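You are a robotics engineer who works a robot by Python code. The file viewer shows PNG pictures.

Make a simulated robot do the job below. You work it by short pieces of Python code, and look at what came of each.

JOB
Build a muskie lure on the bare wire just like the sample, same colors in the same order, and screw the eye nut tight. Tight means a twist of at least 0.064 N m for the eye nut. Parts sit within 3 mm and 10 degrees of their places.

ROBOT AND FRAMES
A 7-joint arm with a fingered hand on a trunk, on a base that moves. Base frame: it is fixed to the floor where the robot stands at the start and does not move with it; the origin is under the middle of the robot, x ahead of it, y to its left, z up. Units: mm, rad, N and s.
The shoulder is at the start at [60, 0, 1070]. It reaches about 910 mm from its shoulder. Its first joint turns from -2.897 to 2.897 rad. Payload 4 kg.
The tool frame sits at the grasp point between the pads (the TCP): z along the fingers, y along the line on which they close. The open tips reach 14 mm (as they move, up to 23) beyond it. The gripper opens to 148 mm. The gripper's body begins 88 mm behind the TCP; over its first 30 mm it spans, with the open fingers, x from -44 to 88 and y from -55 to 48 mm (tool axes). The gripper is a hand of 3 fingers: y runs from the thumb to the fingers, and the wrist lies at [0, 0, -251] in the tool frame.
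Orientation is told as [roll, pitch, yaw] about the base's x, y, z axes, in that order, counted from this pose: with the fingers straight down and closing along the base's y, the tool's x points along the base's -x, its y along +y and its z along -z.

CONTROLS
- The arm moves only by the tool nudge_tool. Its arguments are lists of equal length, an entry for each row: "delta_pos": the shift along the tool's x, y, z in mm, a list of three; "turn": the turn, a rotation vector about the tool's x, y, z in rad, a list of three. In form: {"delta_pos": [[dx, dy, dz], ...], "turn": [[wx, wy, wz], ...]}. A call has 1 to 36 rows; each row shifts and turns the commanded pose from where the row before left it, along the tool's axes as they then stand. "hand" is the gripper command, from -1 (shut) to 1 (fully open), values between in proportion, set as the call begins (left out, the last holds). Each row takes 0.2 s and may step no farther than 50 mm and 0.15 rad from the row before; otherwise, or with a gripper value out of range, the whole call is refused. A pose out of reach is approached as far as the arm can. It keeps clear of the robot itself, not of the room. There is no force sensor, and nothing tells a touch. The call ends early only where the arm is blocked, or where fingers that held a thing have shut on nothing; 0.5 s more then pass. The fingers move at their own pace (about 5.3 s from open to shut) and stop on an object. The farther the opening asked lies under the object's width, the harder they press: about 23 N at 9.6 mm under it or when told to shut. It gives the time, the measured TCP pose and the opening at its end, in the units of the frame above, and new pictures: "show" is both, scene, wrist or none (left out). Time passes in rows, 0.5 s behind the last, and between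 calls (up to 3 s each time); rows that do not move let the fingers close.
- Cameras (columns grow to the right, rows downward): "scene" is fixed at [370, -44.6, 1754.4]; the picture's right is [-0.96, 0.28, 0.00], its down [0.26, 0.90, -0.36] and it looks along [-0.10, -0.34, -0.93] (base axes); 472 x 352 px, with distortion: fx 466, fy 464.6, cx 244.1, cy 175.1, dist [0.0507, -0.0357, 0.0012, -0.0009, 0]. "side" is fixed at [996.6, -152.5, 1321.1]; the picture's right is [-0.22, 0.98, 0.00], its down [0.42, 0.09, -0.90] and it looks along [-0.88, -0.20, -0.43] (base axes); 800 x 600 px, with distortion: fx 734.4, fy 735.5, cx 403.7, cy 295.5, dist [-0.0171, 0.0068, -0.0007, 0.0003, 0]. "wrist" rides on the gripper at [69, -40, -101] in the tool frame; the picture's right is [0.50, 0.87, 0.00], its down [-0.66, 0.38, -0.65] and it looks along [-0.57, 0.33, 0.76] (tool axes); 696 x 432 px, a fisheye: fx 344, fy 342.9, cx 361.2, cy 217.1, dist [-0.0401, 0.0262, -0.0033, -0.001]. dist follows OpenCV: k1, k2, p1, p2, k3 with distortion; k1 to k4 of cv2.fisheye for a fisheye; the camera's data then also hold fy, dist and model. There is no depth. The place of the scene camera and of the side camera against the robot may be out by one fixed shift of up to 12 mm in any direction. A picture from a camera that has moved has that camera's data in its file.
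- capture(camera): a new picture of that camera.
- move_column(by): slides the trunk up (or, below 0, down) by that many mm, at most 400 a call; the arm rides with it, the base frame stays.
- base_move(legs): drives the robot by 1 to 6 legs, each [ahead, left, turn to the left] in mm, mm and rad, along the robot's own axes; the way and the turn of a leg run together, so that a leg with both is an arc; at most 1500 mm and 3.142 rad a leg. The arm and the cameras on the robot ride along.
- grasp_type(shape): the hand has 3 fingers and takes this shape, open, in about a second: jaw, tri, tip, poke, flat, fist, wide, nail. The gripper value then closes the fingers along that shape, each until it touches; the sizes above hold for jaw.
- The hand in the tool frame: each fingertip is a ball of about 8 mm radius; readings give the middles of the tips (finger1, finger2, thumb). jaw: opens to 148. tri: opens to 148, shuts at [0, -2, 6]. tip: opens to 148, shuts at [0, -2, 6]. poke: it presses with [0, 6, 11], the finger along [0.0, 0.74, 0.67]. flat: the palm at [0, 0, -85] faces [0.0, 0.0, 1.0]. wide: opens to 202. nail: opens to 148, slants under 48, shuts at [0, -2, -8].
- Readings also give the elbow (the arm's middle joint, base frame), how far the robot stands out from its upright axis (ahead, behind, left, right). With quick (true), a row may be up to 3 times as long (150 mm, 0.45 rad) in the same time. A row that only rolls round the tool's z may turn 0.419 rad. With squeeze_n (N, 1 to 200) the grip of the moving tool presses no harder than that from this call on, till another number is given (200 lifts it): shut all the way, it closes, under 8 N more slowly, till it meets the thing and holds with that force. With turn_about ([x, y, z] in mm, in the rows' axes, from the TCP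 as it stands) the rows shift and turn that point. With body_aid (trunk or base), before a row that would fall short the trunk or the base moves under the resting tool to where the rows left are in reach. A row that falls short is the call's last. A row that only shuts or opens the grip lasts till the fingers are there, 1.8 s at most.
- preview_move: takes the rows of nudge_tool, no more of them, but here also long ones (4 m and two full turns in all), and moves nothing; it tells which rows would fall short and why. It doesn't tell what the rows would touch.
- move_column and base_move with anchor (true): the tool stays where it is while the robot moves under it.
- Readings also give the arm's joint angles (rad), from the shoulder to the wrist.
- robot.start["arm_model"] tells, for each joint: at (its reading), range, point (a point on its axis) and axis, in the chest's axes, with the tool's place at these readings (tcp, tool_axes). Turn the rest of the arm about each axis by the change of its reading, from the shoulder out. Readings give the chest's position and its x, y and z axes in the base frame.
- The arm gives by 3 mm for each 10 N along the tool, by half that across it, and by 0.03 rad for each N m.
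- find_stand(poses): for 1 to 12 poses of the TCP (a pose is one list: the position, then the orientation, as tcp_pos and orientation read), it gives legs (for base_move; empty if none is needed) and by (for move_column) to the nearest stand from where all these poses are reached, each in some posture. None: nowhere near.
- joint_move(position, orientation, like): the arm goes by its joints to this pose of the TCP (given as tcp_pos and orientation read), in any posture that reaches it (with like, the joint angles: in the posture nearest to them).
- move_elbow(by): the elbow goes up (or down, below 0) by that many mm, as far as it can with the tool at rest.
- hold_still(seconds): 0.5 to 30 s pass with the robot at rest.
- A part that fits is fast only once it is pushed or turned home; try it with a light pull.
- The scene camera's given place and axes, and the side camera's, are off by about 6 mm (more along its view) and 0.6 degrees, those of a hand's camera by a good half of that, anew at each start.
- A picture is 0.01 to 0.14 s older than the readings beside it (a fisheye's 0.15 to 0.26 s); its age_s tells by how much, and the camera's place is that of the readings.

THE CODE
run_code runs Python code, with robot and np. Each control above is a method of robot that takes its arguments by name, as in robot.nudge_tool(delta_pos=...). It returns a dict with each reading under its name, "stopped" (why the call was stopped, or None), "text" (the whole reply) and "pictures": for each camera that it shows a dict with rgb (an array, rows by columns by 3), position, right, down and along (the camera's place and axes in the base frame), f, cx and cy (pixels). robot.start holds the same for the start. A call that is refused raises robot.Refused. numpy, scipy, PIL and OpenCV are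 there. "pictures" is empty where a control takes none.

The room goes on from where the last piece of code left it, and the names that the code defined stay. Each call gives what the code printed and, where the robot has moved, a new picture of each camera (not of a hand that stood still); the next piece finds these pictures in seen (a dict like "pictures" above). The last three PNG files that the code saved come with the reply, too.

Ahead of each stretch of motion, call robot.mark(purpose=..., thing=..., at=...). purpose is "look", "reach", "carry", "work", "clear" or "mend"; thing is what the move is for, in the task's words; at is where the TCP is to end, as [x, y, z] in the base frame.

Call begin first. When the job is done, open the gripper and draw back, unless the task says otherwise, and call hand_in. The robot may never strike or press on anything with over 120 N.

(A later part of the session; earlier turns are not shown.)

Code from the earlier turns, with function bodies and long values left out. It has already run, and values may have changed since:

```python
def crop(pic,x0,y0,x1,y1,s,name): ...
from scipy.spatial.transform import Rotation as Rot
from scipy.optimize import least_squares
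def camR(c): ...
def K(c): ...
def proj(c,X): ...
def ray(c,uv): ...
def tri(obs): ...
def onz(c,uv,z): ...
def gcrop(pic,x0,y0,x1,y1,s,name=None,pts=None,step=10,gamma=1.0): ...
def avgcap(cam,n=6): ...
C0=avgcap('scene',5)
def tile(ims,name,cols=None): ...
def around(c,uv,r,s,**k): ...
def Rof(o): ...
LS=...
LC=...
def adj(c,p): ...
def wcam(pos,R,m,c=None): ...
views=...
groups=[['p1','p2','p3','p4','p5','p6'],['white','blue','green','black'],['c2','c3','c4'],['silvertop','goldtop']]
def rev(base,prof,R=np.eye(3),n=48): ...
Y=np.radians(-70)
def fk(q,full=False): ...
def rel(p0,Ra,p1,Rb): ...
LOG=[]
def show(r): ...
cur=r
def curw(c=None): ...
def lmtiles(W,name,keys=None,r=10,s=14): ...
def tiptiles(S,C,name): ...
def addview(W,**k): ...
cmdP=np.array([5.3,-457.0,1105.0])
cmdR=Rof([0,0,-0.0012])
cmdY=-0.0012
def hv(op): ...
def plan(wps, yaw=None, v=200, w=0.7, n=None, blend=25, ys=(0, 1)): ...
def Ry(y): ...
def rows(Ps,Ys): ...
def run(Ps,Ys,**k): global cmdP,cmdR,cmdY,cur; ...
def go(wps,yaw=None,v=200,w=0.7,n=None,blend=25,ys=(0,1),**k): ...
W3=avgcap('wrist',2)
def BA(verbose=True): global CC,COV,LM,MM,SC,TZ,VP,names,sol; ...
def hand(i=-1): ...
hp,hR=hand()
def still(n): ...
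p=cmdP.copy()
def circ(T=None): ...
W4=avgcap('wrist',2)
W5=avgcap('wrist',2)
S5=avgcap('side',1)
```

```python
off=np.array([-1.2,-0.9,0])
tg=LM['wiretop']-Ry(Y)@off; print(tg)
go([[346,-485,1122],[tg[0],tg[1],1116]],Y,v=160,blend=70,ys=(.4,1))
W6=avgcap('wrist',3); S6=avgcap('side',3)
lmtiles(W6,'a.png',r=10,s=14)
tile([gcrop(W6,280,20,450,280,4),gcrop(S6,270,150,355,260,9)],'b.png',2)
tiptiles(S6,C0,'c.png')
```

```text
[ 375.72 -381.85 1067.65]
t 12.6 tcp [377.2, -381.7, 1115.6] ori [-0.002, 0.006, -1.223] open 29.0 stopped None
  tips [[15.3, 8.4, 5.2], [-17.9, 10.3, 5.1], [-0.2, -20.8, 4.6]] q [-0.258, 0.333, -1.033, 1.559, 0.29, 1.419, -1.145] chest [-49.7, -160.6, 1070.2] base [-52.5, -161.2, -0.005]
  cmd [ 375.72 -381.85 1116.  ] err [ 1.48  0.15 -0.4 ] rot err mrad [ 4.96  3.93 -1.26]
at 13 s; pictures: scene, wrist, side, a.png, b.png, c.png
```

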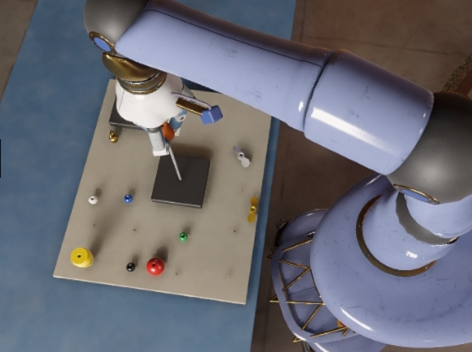

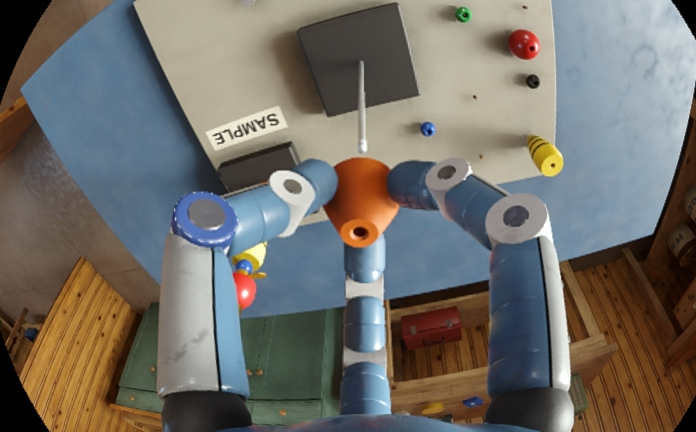

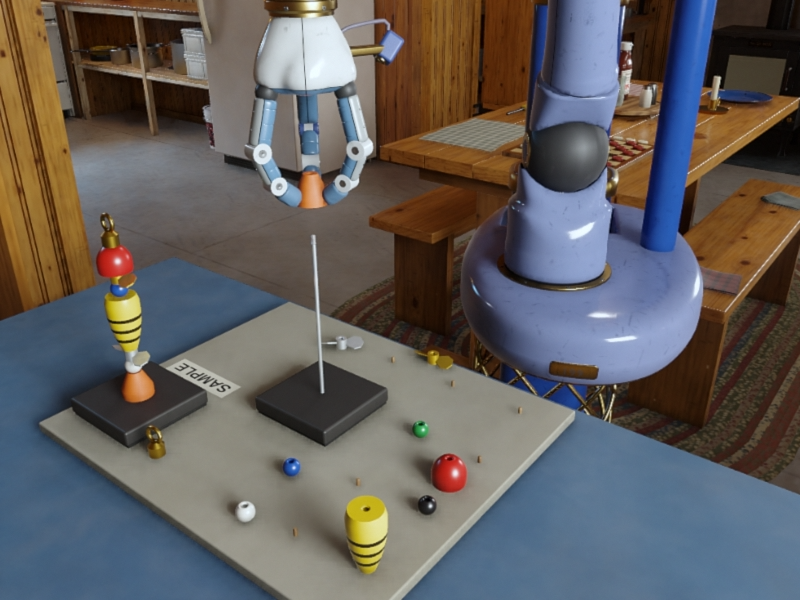

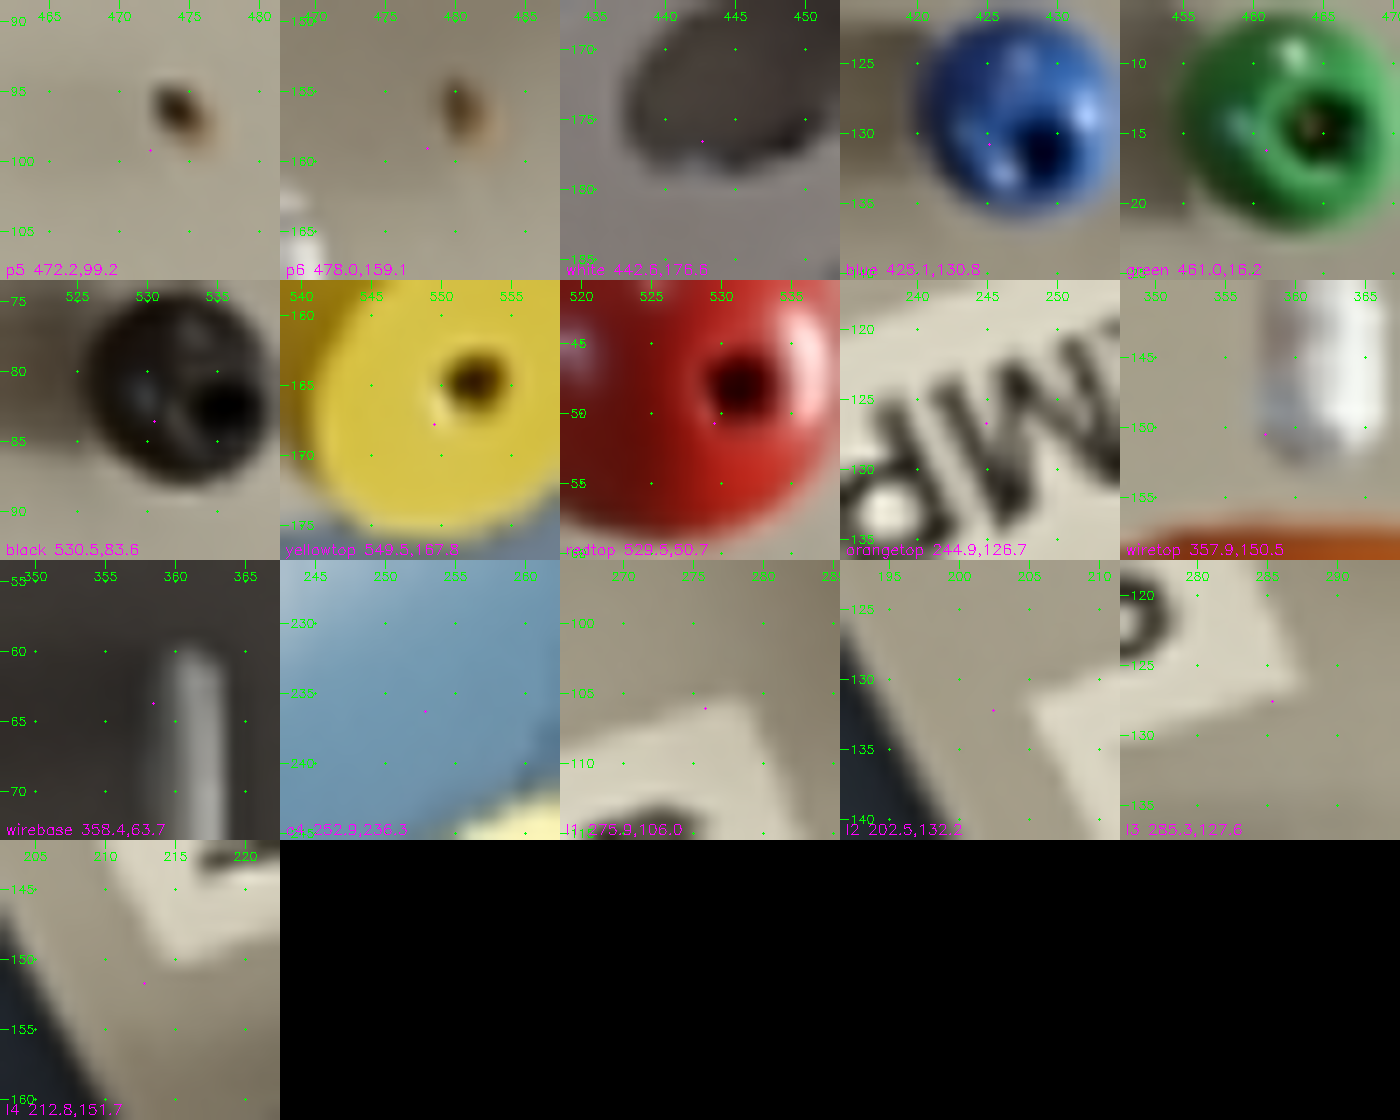

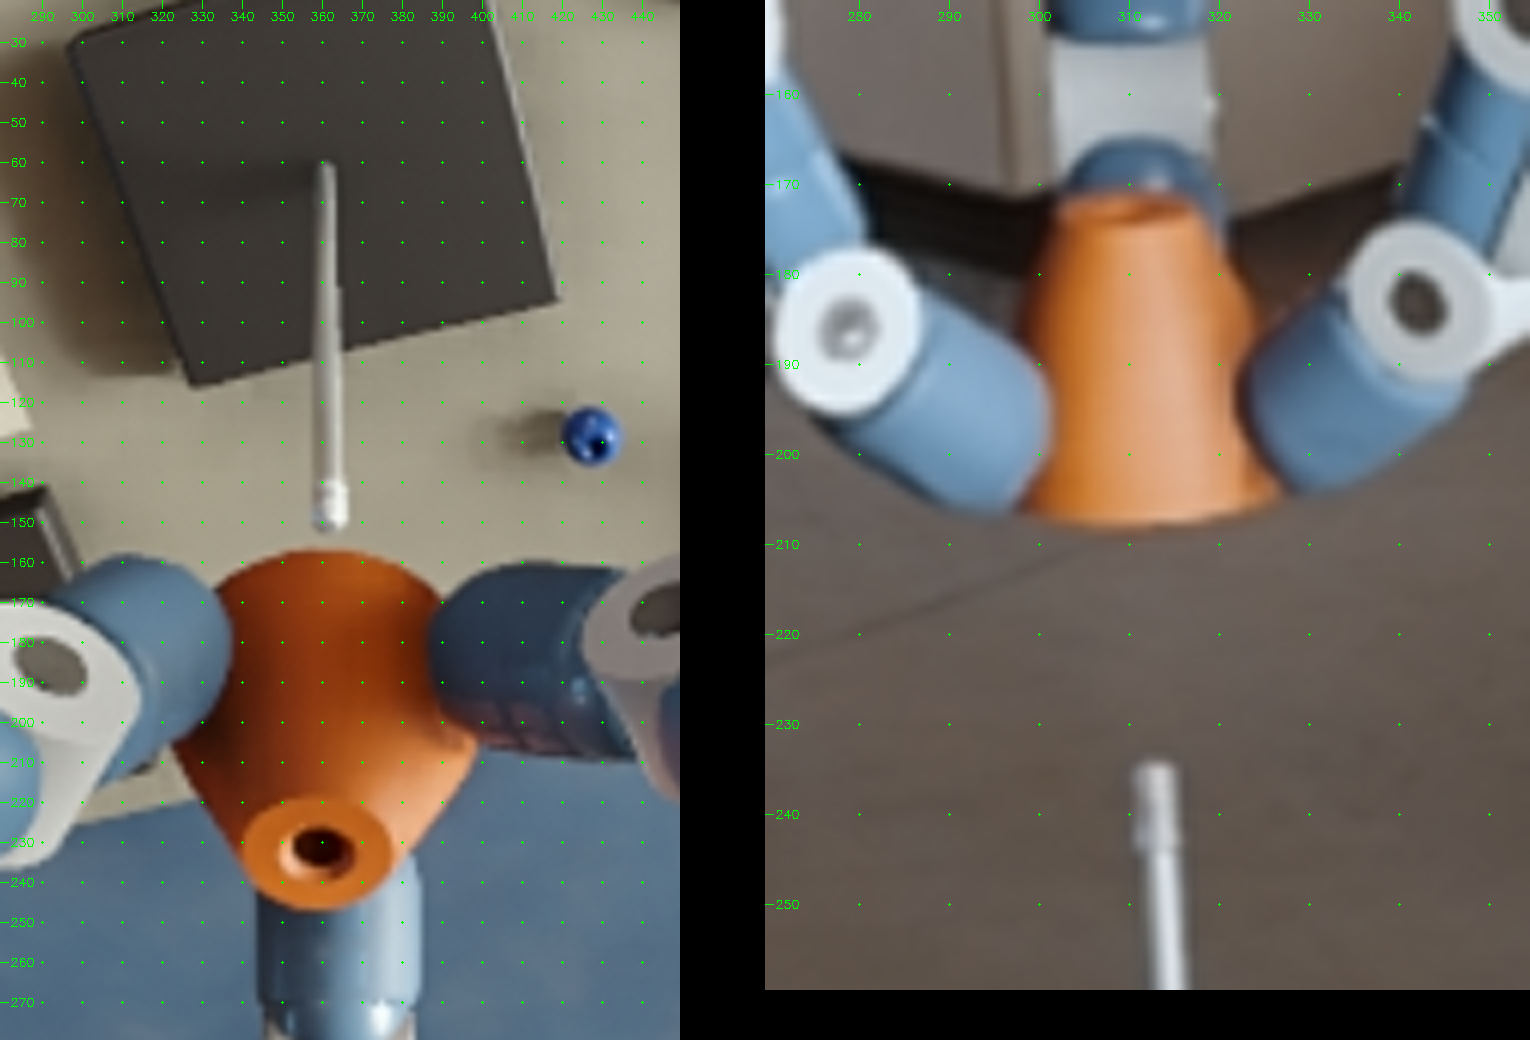

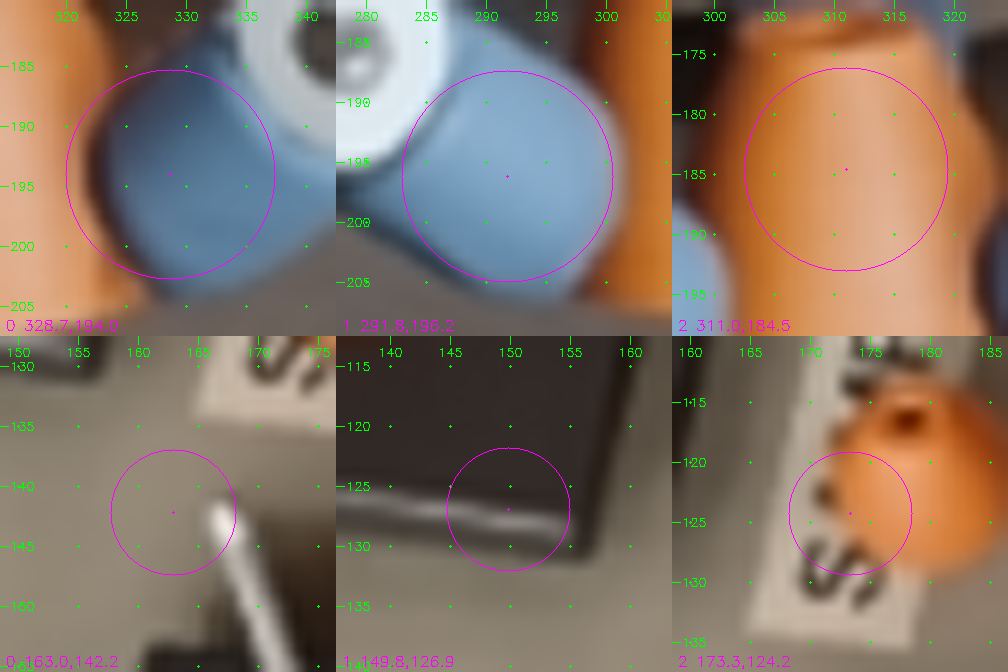

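```python
addview({'p5':(474.4,96.8),'p6':(480.9,156.6),'blue':(427.4,128.9),'green':(462.9,14.2),'black':(532.6,81.3),'yellowtop':(552.2,165.2),'redtop':(531.9,48.4),'wiretop':(361.9,149.8),'wirebase':(360.9,61.9),
 'l1':(278.6,104.7),'l2':(204.6,131.7),'l3':(288,126.6),'l4':(214.5,150.9)},tS={0:(330.3,194.8),1:(292,197)})
def blendcmd(v,cp,cR):
    v['pos']=(v['pos']+cp)/2; v['R']=Rot.from_rotvec(Rot.from_matrix(v['R']@cR.T).as_rotvec()*.5).as_matrix()@cR
BA()
hp,hR=hand(); print(hp,hp-cmdP,Rot.from_matrix(hR@cmdR.T).as_rotvec()*1e3)
for i,j in[(2,1),(3,2)]:
    a,b=hand(i); print(a-LOG[j]['cmd'][0],Rot.from_matrix(b@LOG[j]['cmd'][1].T).as_rotvec()*1e3)
wc=wcam(hp,hR,MM)
top,e=tri([(wc,(359,232.9)),(SC,(310,172.6))]); print('top',top,e,top-LM['wiretop'],hR.T@(top-hp))
for L in LOG:
    p,R=fk(L['joint angles']); print(p+L['chest position']-np.array(L['tcp_pos']),(p+L['chest position']-L['cmd'][0]) if 'cmd' in L else '')
```

```text
cost 160.09044059273626 203
side [-6.44 -5.85 -4.42] [ 2.7  -4.93 -1.37] scene [-15.1   -6.96   0.52] [13.07  8.17 -7.57] 
mount [ 4.71 -4.64 -2.77] [-3.94 -0.62 -0.29] sd [0.4  0.45 1.05] tz 0.24612887589063154
 view [0.31 0.03 0.2 ] [1.88 0.7  0.56]
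 view [ 0.1  -0.1  -0.34] [ 2.8   1.17 -0.31]
 view [ 0.19  0.92 -0.04] [1.02 7.23 5.96]
 view [ 0.04 -0.04  0.22] [0.16 0.53 0.24]
 view [-0.45 -0.59 -0.04] [-6.13 -2.35 -7.02]
p1 [ 266.71 -332.84  875.86] [0.53 0.46 1.08]
p2 [ 301.91 -256.19  875.86] [0.62 0.51 1.09]
p3 [ 337.78 -179.06  875.86] [0.72 0.6  1.09]
p4 [ 428.27 -210.17  875.91] [0.72 0.64 1.09]
p5 [ 484.73 -313.62  875.93] [0.64 0.62 1.09]
p6 [ 556.69 -347.39  875.92] [0.7  0.7  1.09]
white [ 547.8  -395.54  880.08] [0.69 0.69 1.09]
blue [ 483.02 -377.81  880.06] [0.61 0.6  1.09]
green [ 399.12 -272.99  880.09] [0.6  0.55 1.09]
black [ 505.43 -245.66  880.08] [0.72 0.68 1.1 ]
yellowtop [ 577.79 -279.67  932.7 ] [0.78 0.75 1.11]
redtop [ 461.98 -233.63  899.36] [0.7  0.64 1.12]
orangetop [ 345.05 -514.05  900.92] [0.43 0.47 1.07]
silvertop [ 245.63 -402.17  884.85] [0.51 0.44 1.08]
goldtop [ 256.29 -286.75  884.92] [0.56 0.48 1.08]
wiretop [ 375.83 -382.75 1067.97] [0.48 0.49 1.05]
wirebase [ 375.64 -383.04  892.52] [0.48 0.48 1.09]
c2 [ 140.28 -509.77  871.92] [0.48 0.46 1.08]
c3 [ 321.15 -122.55  871.89] [0.79 0.66 1.08]
c4 [ 465.9  -660.33  871.89] [0.69 0.75 1.08]
l1 [ 356.1  -484.73  872.96] [0.46 0.45 1.09]
l2 [ 313.86 -575.2   873.06] [0.48 0.57 1.09]
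l3 [ 382.15 -496.08  873.02] [0.53 0.54 1.09]
l4 [ 339.98 -587.5   873.03] [0.54 0.63 1.1 ]
  outlier tS4 0 [-3.26 -0.46]
[ 376.75 -382.29 1115.56] [ 1.03 -0.44 -0.44] [-1.15  1.56 -8.29]
[ 0.69  0.82 -0.24] [1.7  5.35 2.69]
[0.54 0.36 0.72] [5.6  2.63 4.58]
top [ 375.13 -383.23 1128.35] [0.5, 0.5] [-0.71 -0.48 60.38] [ -0.35  -1.87 -12.79]
[ 0.66 -0.66 -0.82] 
[-0.28 -0.95 -0.29] [ 0.22 -1.05 -0.49]
[-0.18 -1.02 -0.32] [ 0.33 -0.61  0.18]
[ 0.46 -0.56 -1.31] [-0.64  0.45  0.29]
[-0.69 -0.29 -0.29] [-0.08 -1.19  0.01]
[-1.25 -0.43  0.09] [ 0.23 -0.29 -0.31]
at 13 s; pictures: none, as the robot has not moved
```

```python
wt=LM['wiretop']
for dz in (0,32,60.4): print(dz,proj(wc,wt+[0,0,dz]),proj(SC,wt+[0,0,dz]))
from scipy.ndimage import map_coordinates, gaussian_filter1d
def edge(pic,p,nrm,L=3.):
    im=np.asarray(pic['rgb'],np.float32); t=np.arange(-L-1,L+1.01,.1); q=np.array(p)+t[:,None]*np.array(nrm)
    v=np.stack([map_coordinates(im[...,c],[q[:,1],q[:,0]],order=1) for c in range(3)],1)
    g=np.linalg.norm(gaussian_filter1d(v,6,axis=0,order=1),axis=1)*10; g[:10]=0;g[-10:]=0
    i=g.argmax(); return q[i],g[i]
def rimpts(pic,cam,c,r,a0,a1,n=12,L=3):
    a=np.radians(np.linspace(a0,a1,n)); f=lambda a,r:proj(cam,np.array(c)+np.c_[r*np.cos(a),r*np.sin(a),0*a])
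    p=f(a,r); t=f(a+.01,r)-p; N=np.c_[t[:,1],-t[:,0]]; N/=np.linalg.norm(N,axis=1)[:,None]
    return np.array([edge(pic,pp,nn,L)[0] for pp,nn in zip(p,N)])
def fitrim(cam,pts,z,r=None):
    X=np.array([onz(cam,p,z)[:2] for p in pts])
    f=lambda x:np.linalg.norm(X-x[:2],axis=1)-(r or x[2])
    s=least_squares(f,[*cmdP[:2],5],loss='soft_l1',f_scale=.15); return s.x,np.abs(s.fun).mean()
e1=rimpts(W6,wc,top,6.7,0,345,24); print('top',fitrim(wc,e1,top[2]))
e2=rimpts(W6,wc,top-[0,0,28],15.5,95,185,14,L=4); print('bot',fitrim(wc,e2,top[2]-28))
a3,b3=hand(3); w3=wcam(a3,b3,MM); o=LM['orangetop']; keep=cmdP; cmdP=o
e3=rimpts(W3,w3,o,6.7,0,345,24); print('top rest',fitrim(w3,e3,o[2]))
e4=rimpts(W3,w3,o-[0,0,28],15.5,45,175,18,L=4); print('bot rest',fitrim(w3,e4,o[2]-28)); cmdP=keep
tile([gcrop(W6,310,140,410,255,6,pts=np.r_[e1,e2]),gcrop(W3,310,140,410,255,6,pts=np.r_[e3,e4]),gcrop(S6,285,160,335,215,12,pts=proj(SC,rev([wt[0],wt[1],top[2]-28],[(0,15.5),(10,14.5),(28,6.8)])))],'a.png',2)
```

```text
0 [[361.55 149.92]] [[313.23 234.98]]
32 [[361.73 186.72]] [[311.44 202.48]]
60.4 [[361.95 232.3 ]] [[309.81 172.52]]
top (array([ 375.48, -384.02,    7.03]), np.float64(0.09101841907383723))
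bot (array([ 376.28, -383.86,   16.13]), np.float64(0.06338640588082432))
top rest (array([ 345.  , -514.05,    6.9 ]), np.float64(0.18836942611828758))
bot rest (array([ 345.04, -514.15,   15.75]), np.float64(0.06554099177509137))
at 13 s; pictures: a.png
```

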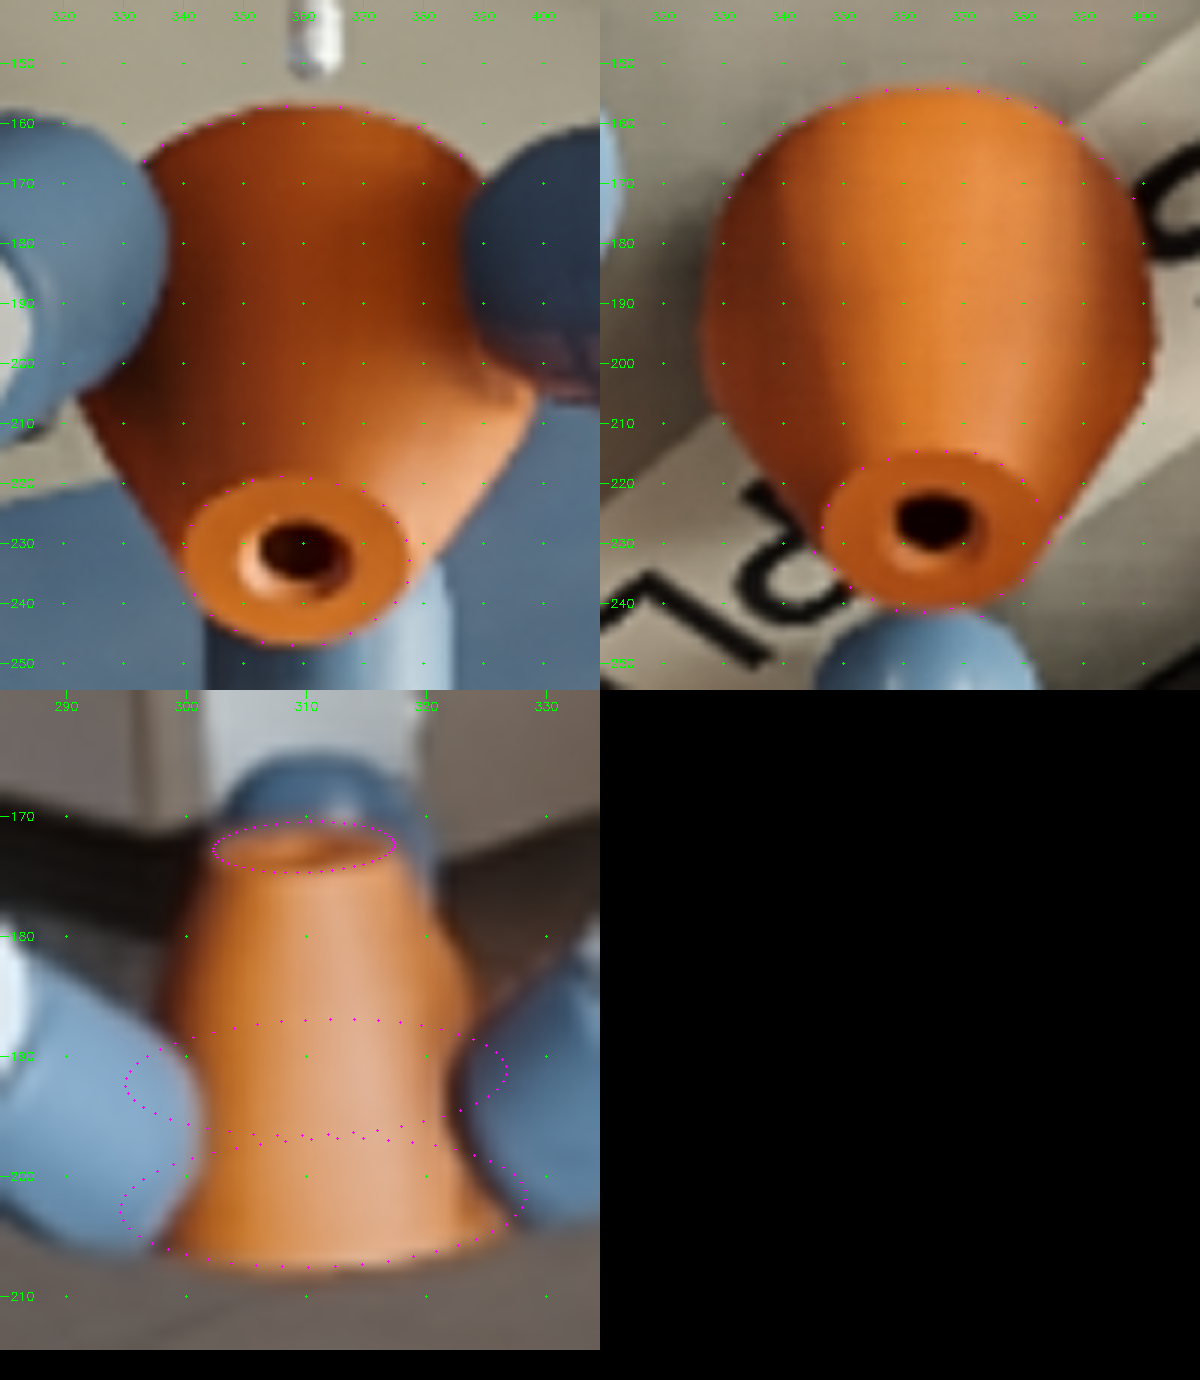

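```python
np.set_printoptions(linewidth=220)
im=S6['rgb']
for v in (176,179,183,186):
    print(v); print(np.arange(294,330)); print(im[v,294:330,0].round().astype(int)); print(im[v,294:330,2].round().astype(int))
for v in (237,241,248,260,280):
    u=int(312.7+(v-235)*.0593); print(v,np.arange(u-5,u+7),im[v,u-5:u+7,2].round().astype(int))
for v in (375,385):
    u=int(312.7+(v-235)*.0593); print(v,np.arange(u-5,u+7),im[v,u-5:u+7,2].round().astype(int))
print(proj(SC,[LM['wirebase'],LM['wiretop']]))
```

```text
176
[294 295 296 297 298 299 300 301 302 303 304 305 306 307 308 309 310 311 312 313 314 315 316 317 318 319 320 321 322 323 324 325 326 327 328 329]
[ 22  21  21  21  24  26  35  63  97 129 153 176 193 205 214 219 223 224 228 226 224 222 220 214 193 163 136  73  44  45  46  48  47  46  46  46]
[ 16  15  14  14  15  13  10  19  27  32  31  36  47  63  82 100 114 124 132 129 123 114 106  99  93  95 104  60  32  30  30  31  31  31  31  30]
179
[294 295 296 297 298 299 300 301 302 303 304 305 306 307 308 309 310 311 312 313 314 315 316 317 318 319 320 321 322 323 324 325 326 327 328 329]
[ 27  26  24  25  28  42  69  98 127 151 173 186 198 206 211 218 218 220 223 224 222 219 217 214 206 194 177 131  76  64  63  62  61  61  60  61]
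[ 22  20  18  16  13  14  21  26  30  31  35  38  49  64  81 100 111 122 132 135 129 118 107  97  84  75  72  51  22  30  37  39  39  39  38  38]
183
[294 295 296 297 298 299 300 301 302 303 304 305 306 307 308 309 310 311 312 313 314 315 316 317 318 319 320 321 322 323 324 325 326 327 328 329]
[ 63  69  73  68  65  74  98 127 152 172 186 198 205 210 213 217 218 219 221 223 223 221 218 215 210 204 197 190 177 138  98  81  78  77  73  75]
[ 61  63  64  52  35  23  21  25  28  32  37  47  59  72  86 101 111 120 129 136 137 130 119 106  91  78  66  61  59  45  34  39  44  47  49  60]
186
[294 295 296 297 298 299 300 301 302 303 304 305 306 307 308 309 310 311 312 313 314 315 316 317 318 319 320 321 322 323 324 325 326 327 328 329]
[ 99  86  78  67  64  85 112 138 161 178 191 199 206 211 214 218 219 220 221 222 224 223 220 218 215 208 196 186 176 161 122  97  79  66  65  62]
[132 104  82  53  27  22  23  27  31  34  40  49  62  76  88 102 112 122 131 138 143 140 131 118 105  88  69  58  54  55  43  47  54  61  76  88]
237 [307 308 309 310 311 312 313 314 315 316 317 318] [ 77  76  77  87 126 158 199 195 142  85  78  79]
241 [308 309 310 311 312 313 314 315 316 317 318 319] [ 76  78  86 122 147 187 207 157  89  76  78  78]
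248 [308 309 310 311 312 313 314 315 316 317 318 319] [ 78  77  77  82 120 181 229 195 116  80  78  77]
260 [309 310 311 312 313 314 315 316 317 318 319 320] [ 77  79  81  88 138 201 226 169  96  78  79  78]
280 [310 311 312 313 314 315 316 317 318 319 320 321] [ 71  72  72  86 142 200 230 194  98  72  76  76]
375 [316 317 318 319 320 321 322 323 324 325 326 327] [ 44  44  44  75 146 203 190 101  46  44  45  45]
385 [316 317 318 319 320 321 322 323 324 325 326 327] [ 39  39  38  49  99 168 205 152  65  42  46  45]
[[321.75 392.12]
 [313.23 234.98]]
at 13 s; pictures: none, as the robot has not moved
```

```python
p=cmdP+[0.8,0.4,0]
run([[p[0],p[1],z] for z in (1110,1100,1091,1086,1083.5,1081.5,1079.5)],[cmdY]*7)
W7=avgcap('wrist',1); S7=avgcap('side',1)
tile([gcrop(W6,300,100,430,270,4),gcrop(W7,300,100,430,270,4),gcrop(S7,280,190,345,275,8,pts=proj(SC,[wt+[0,0,d] for d in range(-30,40,3)]))],'a.png',3)
```

```text
t 14.5 tcp [376.4, -381.9, 1082.4] ori [0.0, 0.004, -1.224] open 28.9 stopped None
  tips [[15.3, 8.4, 5.2], [-17.9, 10.3, 5.1], [-0.2, -20.8, 4.6]] q [-0.251, 0.351, -1.011, 1.646, 0.307, 1.319, -1.159] chest [-50.1, -160.5, 1070.3] base [-52.5, -161.2, -0.005]
  cmd [ 376.52 -381.45 1079.5 ] err [-0.12 -0.45  2.9 ] rot err mrad [ 3.76  1.36 -2.27]
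at 14 s; pictures: scene, wrist, side, a.png
```

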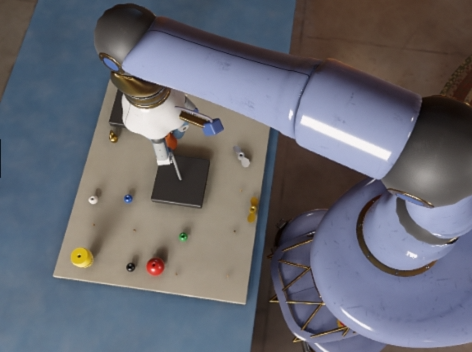

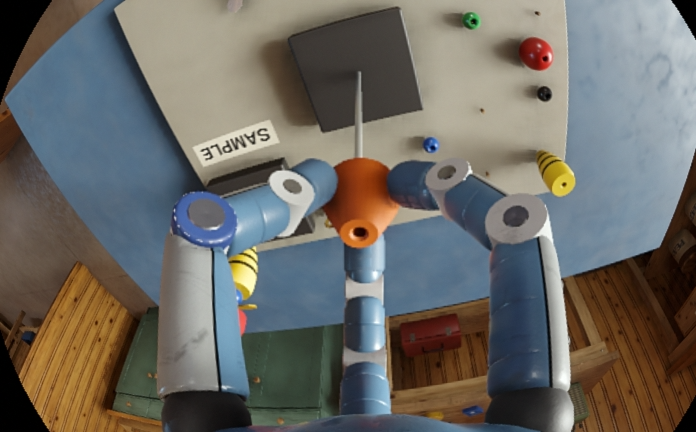

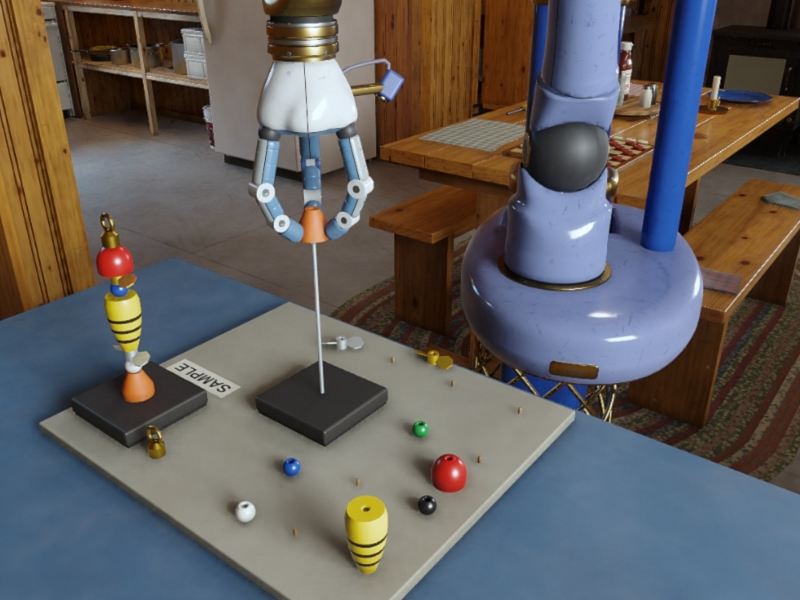

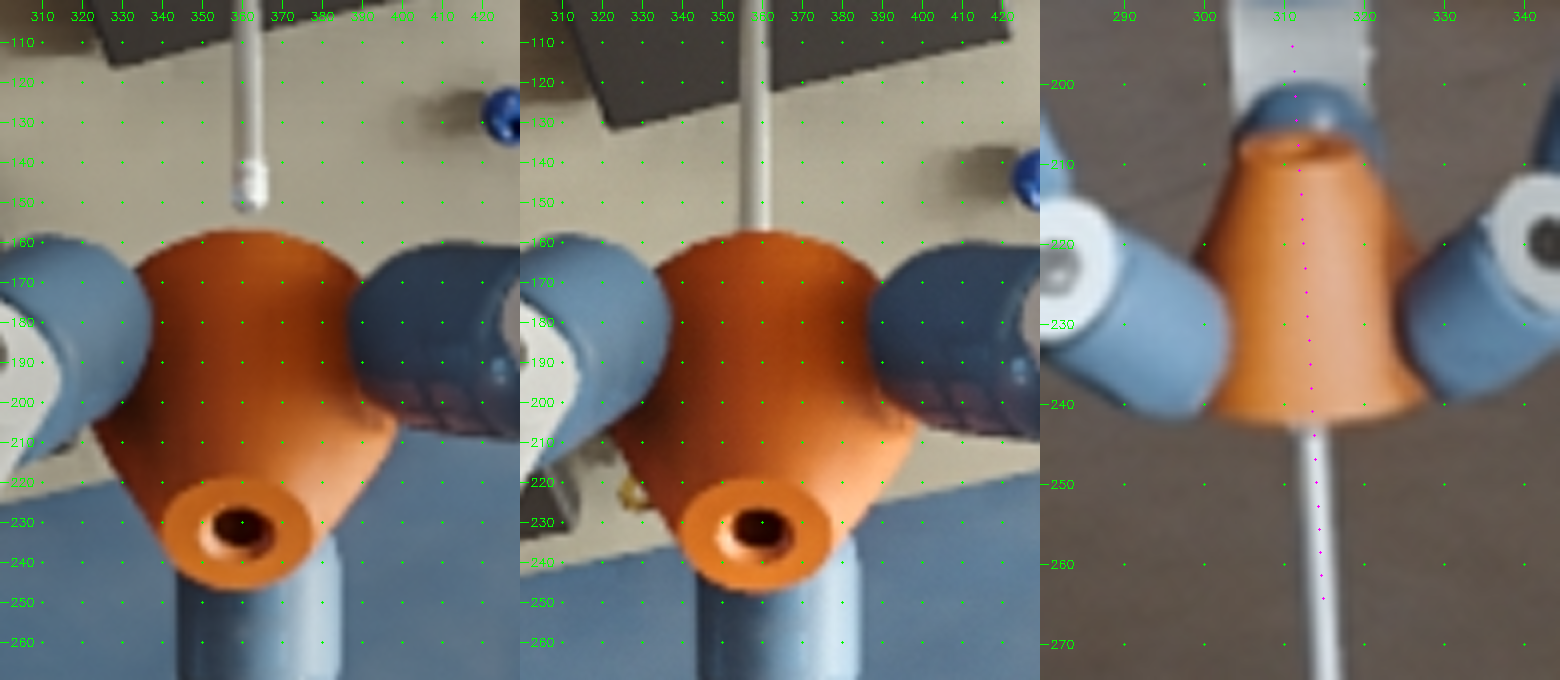

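```python
p=cmdP+[-0.55,-0.6,0]
run([[p[0],p[1],z] for z in (1082,1081,1079.5,1078)],[cmdY]*4)
def chk(ref=None):
    global Wl,Sl
    Wl=avgcap('wrist',1); Sl=avgcap('side',1)
    tile(([gcrop(ref,300,100,430,270,4)] if ref is not None else [])+[gcrop(Wl,300,100,430,270,4),gcrop(Sl,280,190,345,275,8,pts=proj(SC,[wt+[0,0,d] for d in range(-30,40,3)]))],'a.png',3)
chk(W7)
```

```text
t 15.5 tcp [375.1, -382.4, 1078.7] ori [-0.001, 0.005, -1.224] open 28.9 stopped None
  tips [[15.3, 8.4, 5.2], [-17.9, 10.3, 5.1], [-0.2, -20.8, 4.6]] q [-0.25, 0.349, -1.009, 1.656, 0.307, 1.312, -1.161] chest [-49.7, -160.6, 1070.2] base [-52.5, -161.2, -0.005]
  cmd [ 375.97 -382.05 1078.  ] err [-0.87 -0.35  0.7 ] rot err mrad [ 4.36  2.64 -2.27]
at 16 s; pictures: scene, wrist, side, a.png
```

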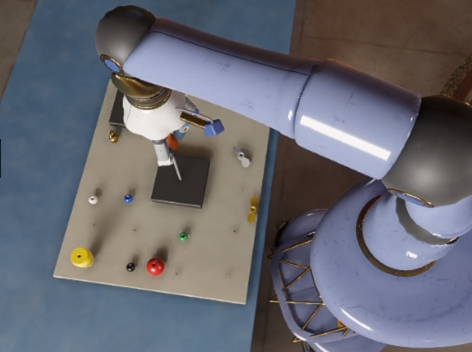

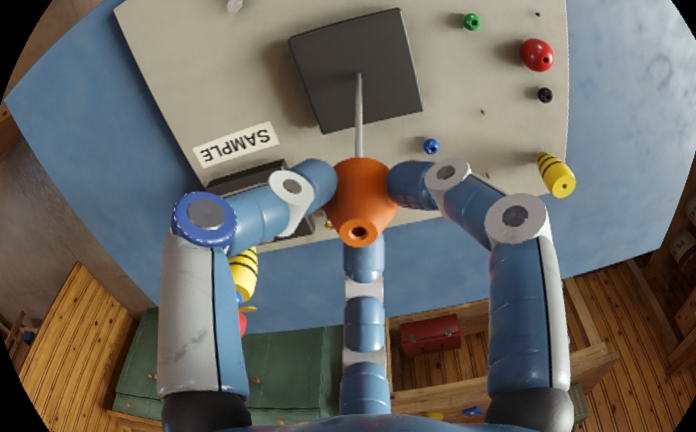

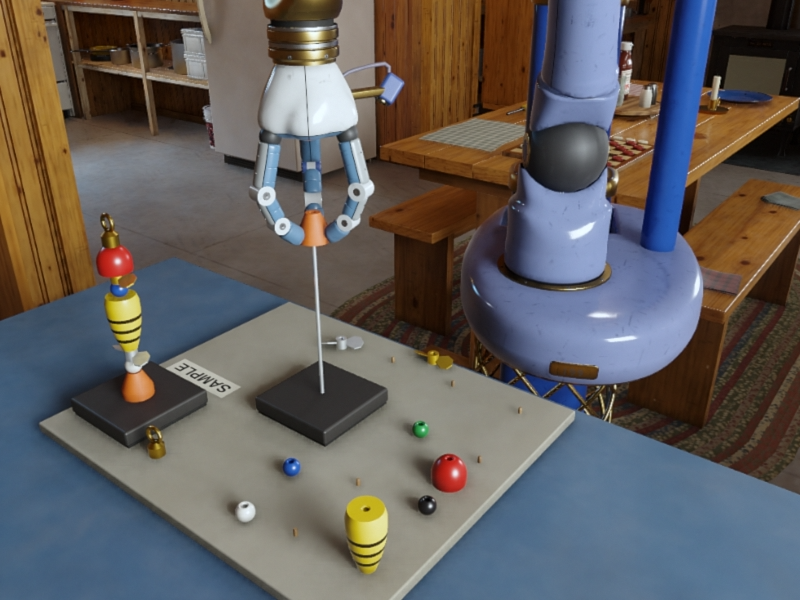

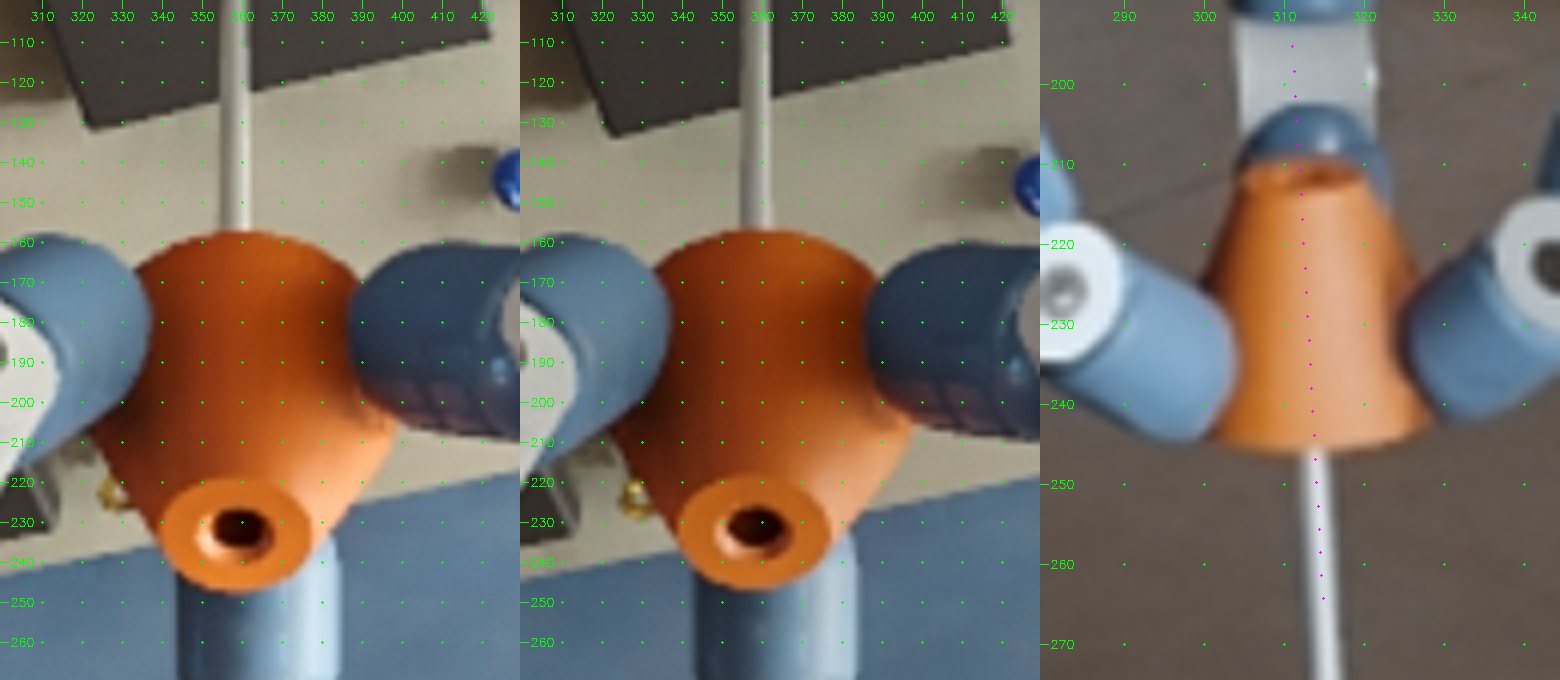

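```python
go([[cmdP[0],cmdP[1],1056]],n=4)
if cur['tcp_pos'][2]-cmdP[2]<2.0:
    go([[cmdP[0],cmdP[1],998]],n=6)
Wl=avgcap('wrist',1); Sl=avgcap('side',1)
tile([gcrop(Wl,280,100,450,430,3),gcrop(Sl,250,190,385,400,5)],'a.png')
```

```text
t 16.6 tcp [376.5, -383.2, 1055.5] ori [-0.001, 0.005, -1.224] open 28.9 stopped None
  tips [[15.3, 8.4, 5.2], [-17.9, 10.3, 5.1], [-0.2, -20.8, 4.6]] q [-0.236, 0.368, -0.99, 1.702, 0.326, 1.251, -1.176] chest [-49.8, -160.6, 1070.2] base [-52.5, -161.2, -0.005]
  cmd [ 375.97 -382.05 1056.  ] err [ 0.53 -1.15 -0.5 ] rot err mrad [ 4.36  2.64 -2.27]
t 18.1 tcp [377.2, -381.0, 996.4] ori [-0.003, 0.007, -1.223] open 28.9 stopped None
  tips [[15.3, 8.4, 5.2], [-17.9, 10.3, 5.1], [-0.2, -20.8, 4.6]] q [-0.208, 0.442, -0.956, 1.812, 0.403, 1.107, -1.241] chest [-49.8, -160.7, 1069.9] base [-52.5, -161.2, -0.005]
  cmd [ 375.97 -382.05  998.  ] err [ 1.23  1.05 -1.6 ] rot err mrad [ 5.56  5.21 -1.26]
at 18 s; pictures: scene, wrist, side, a.png
```

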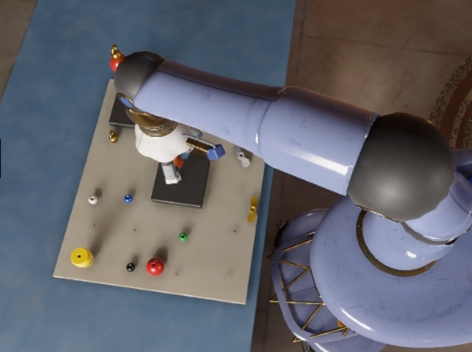

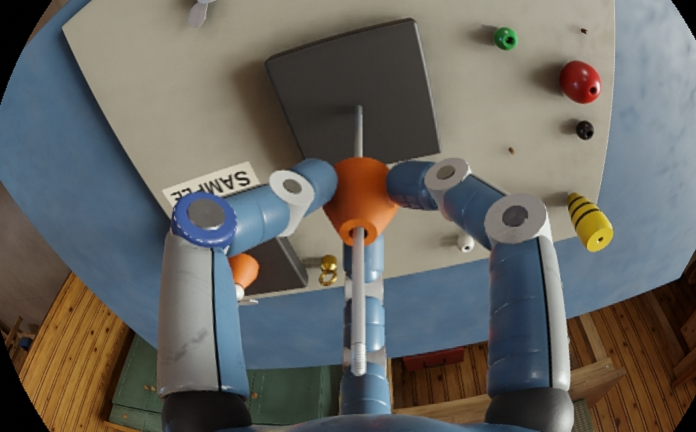

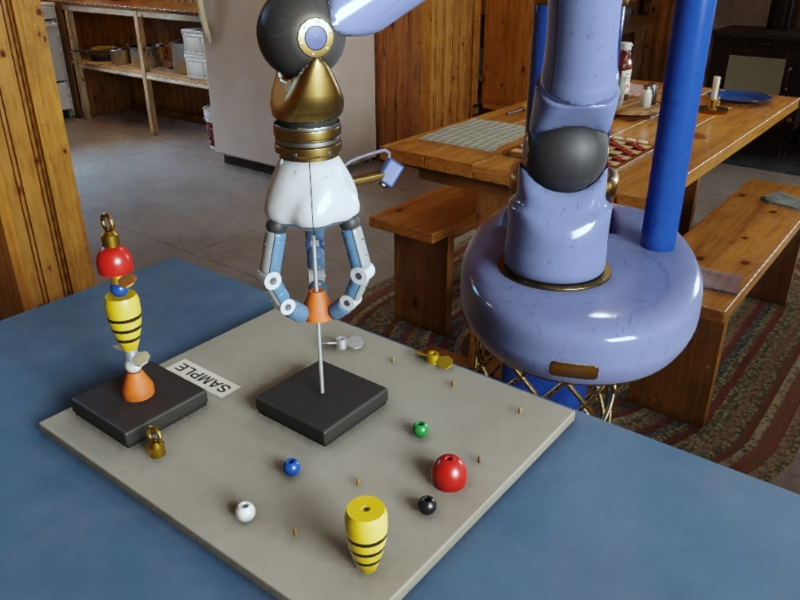

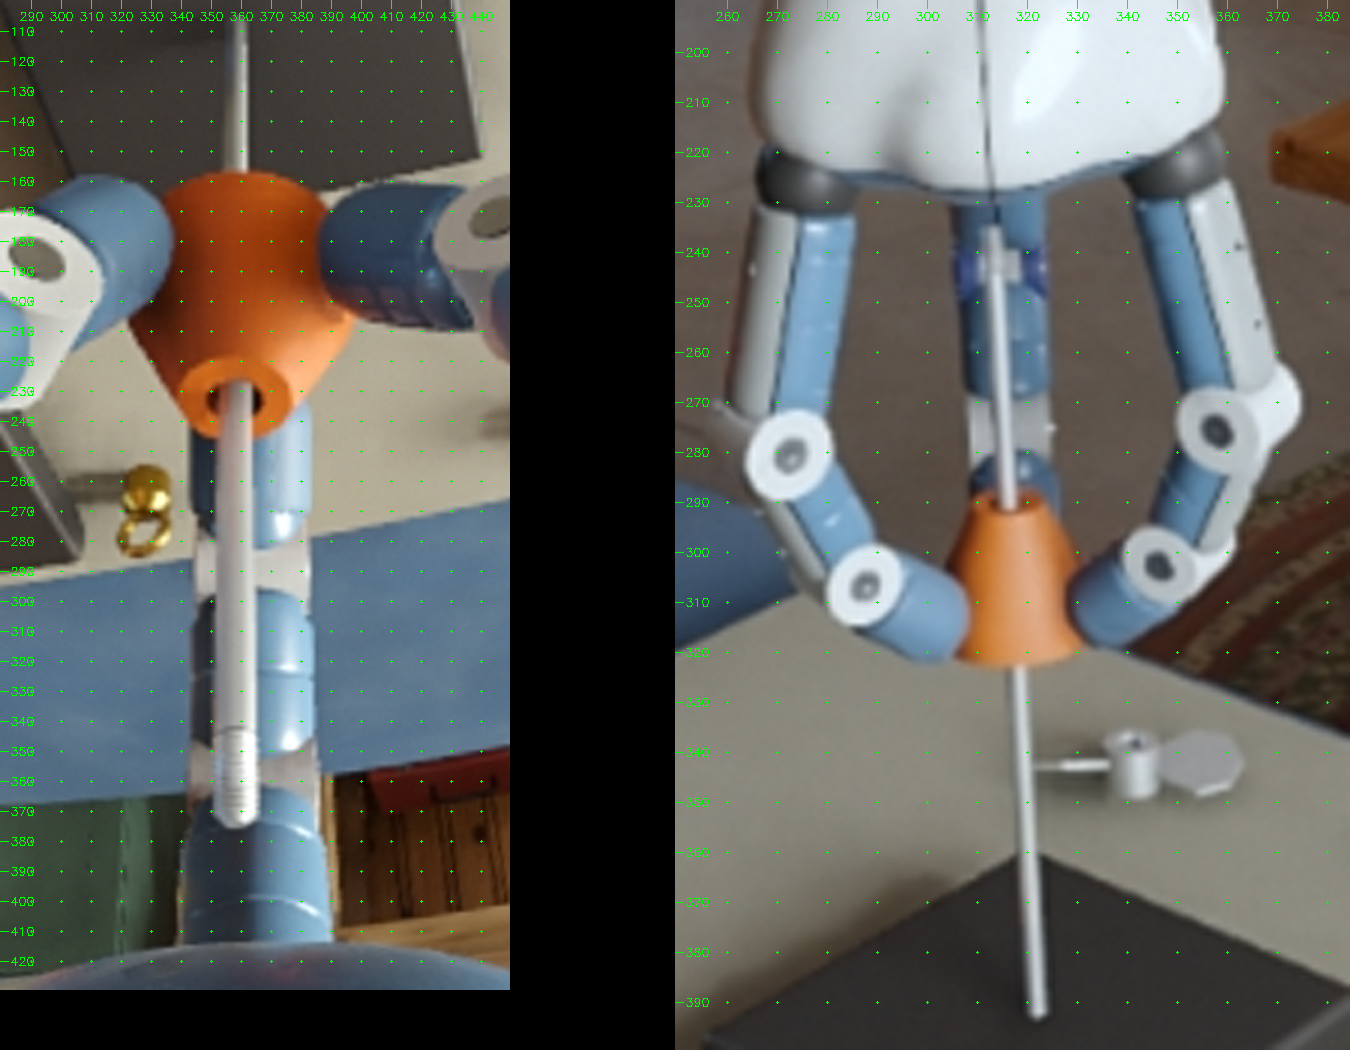

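```python
W8=avgcap('wrist',3)
lmtiles(W8,'a.png',r=14,s=10)
```

```text
at 18 s; pictures: a.png
```

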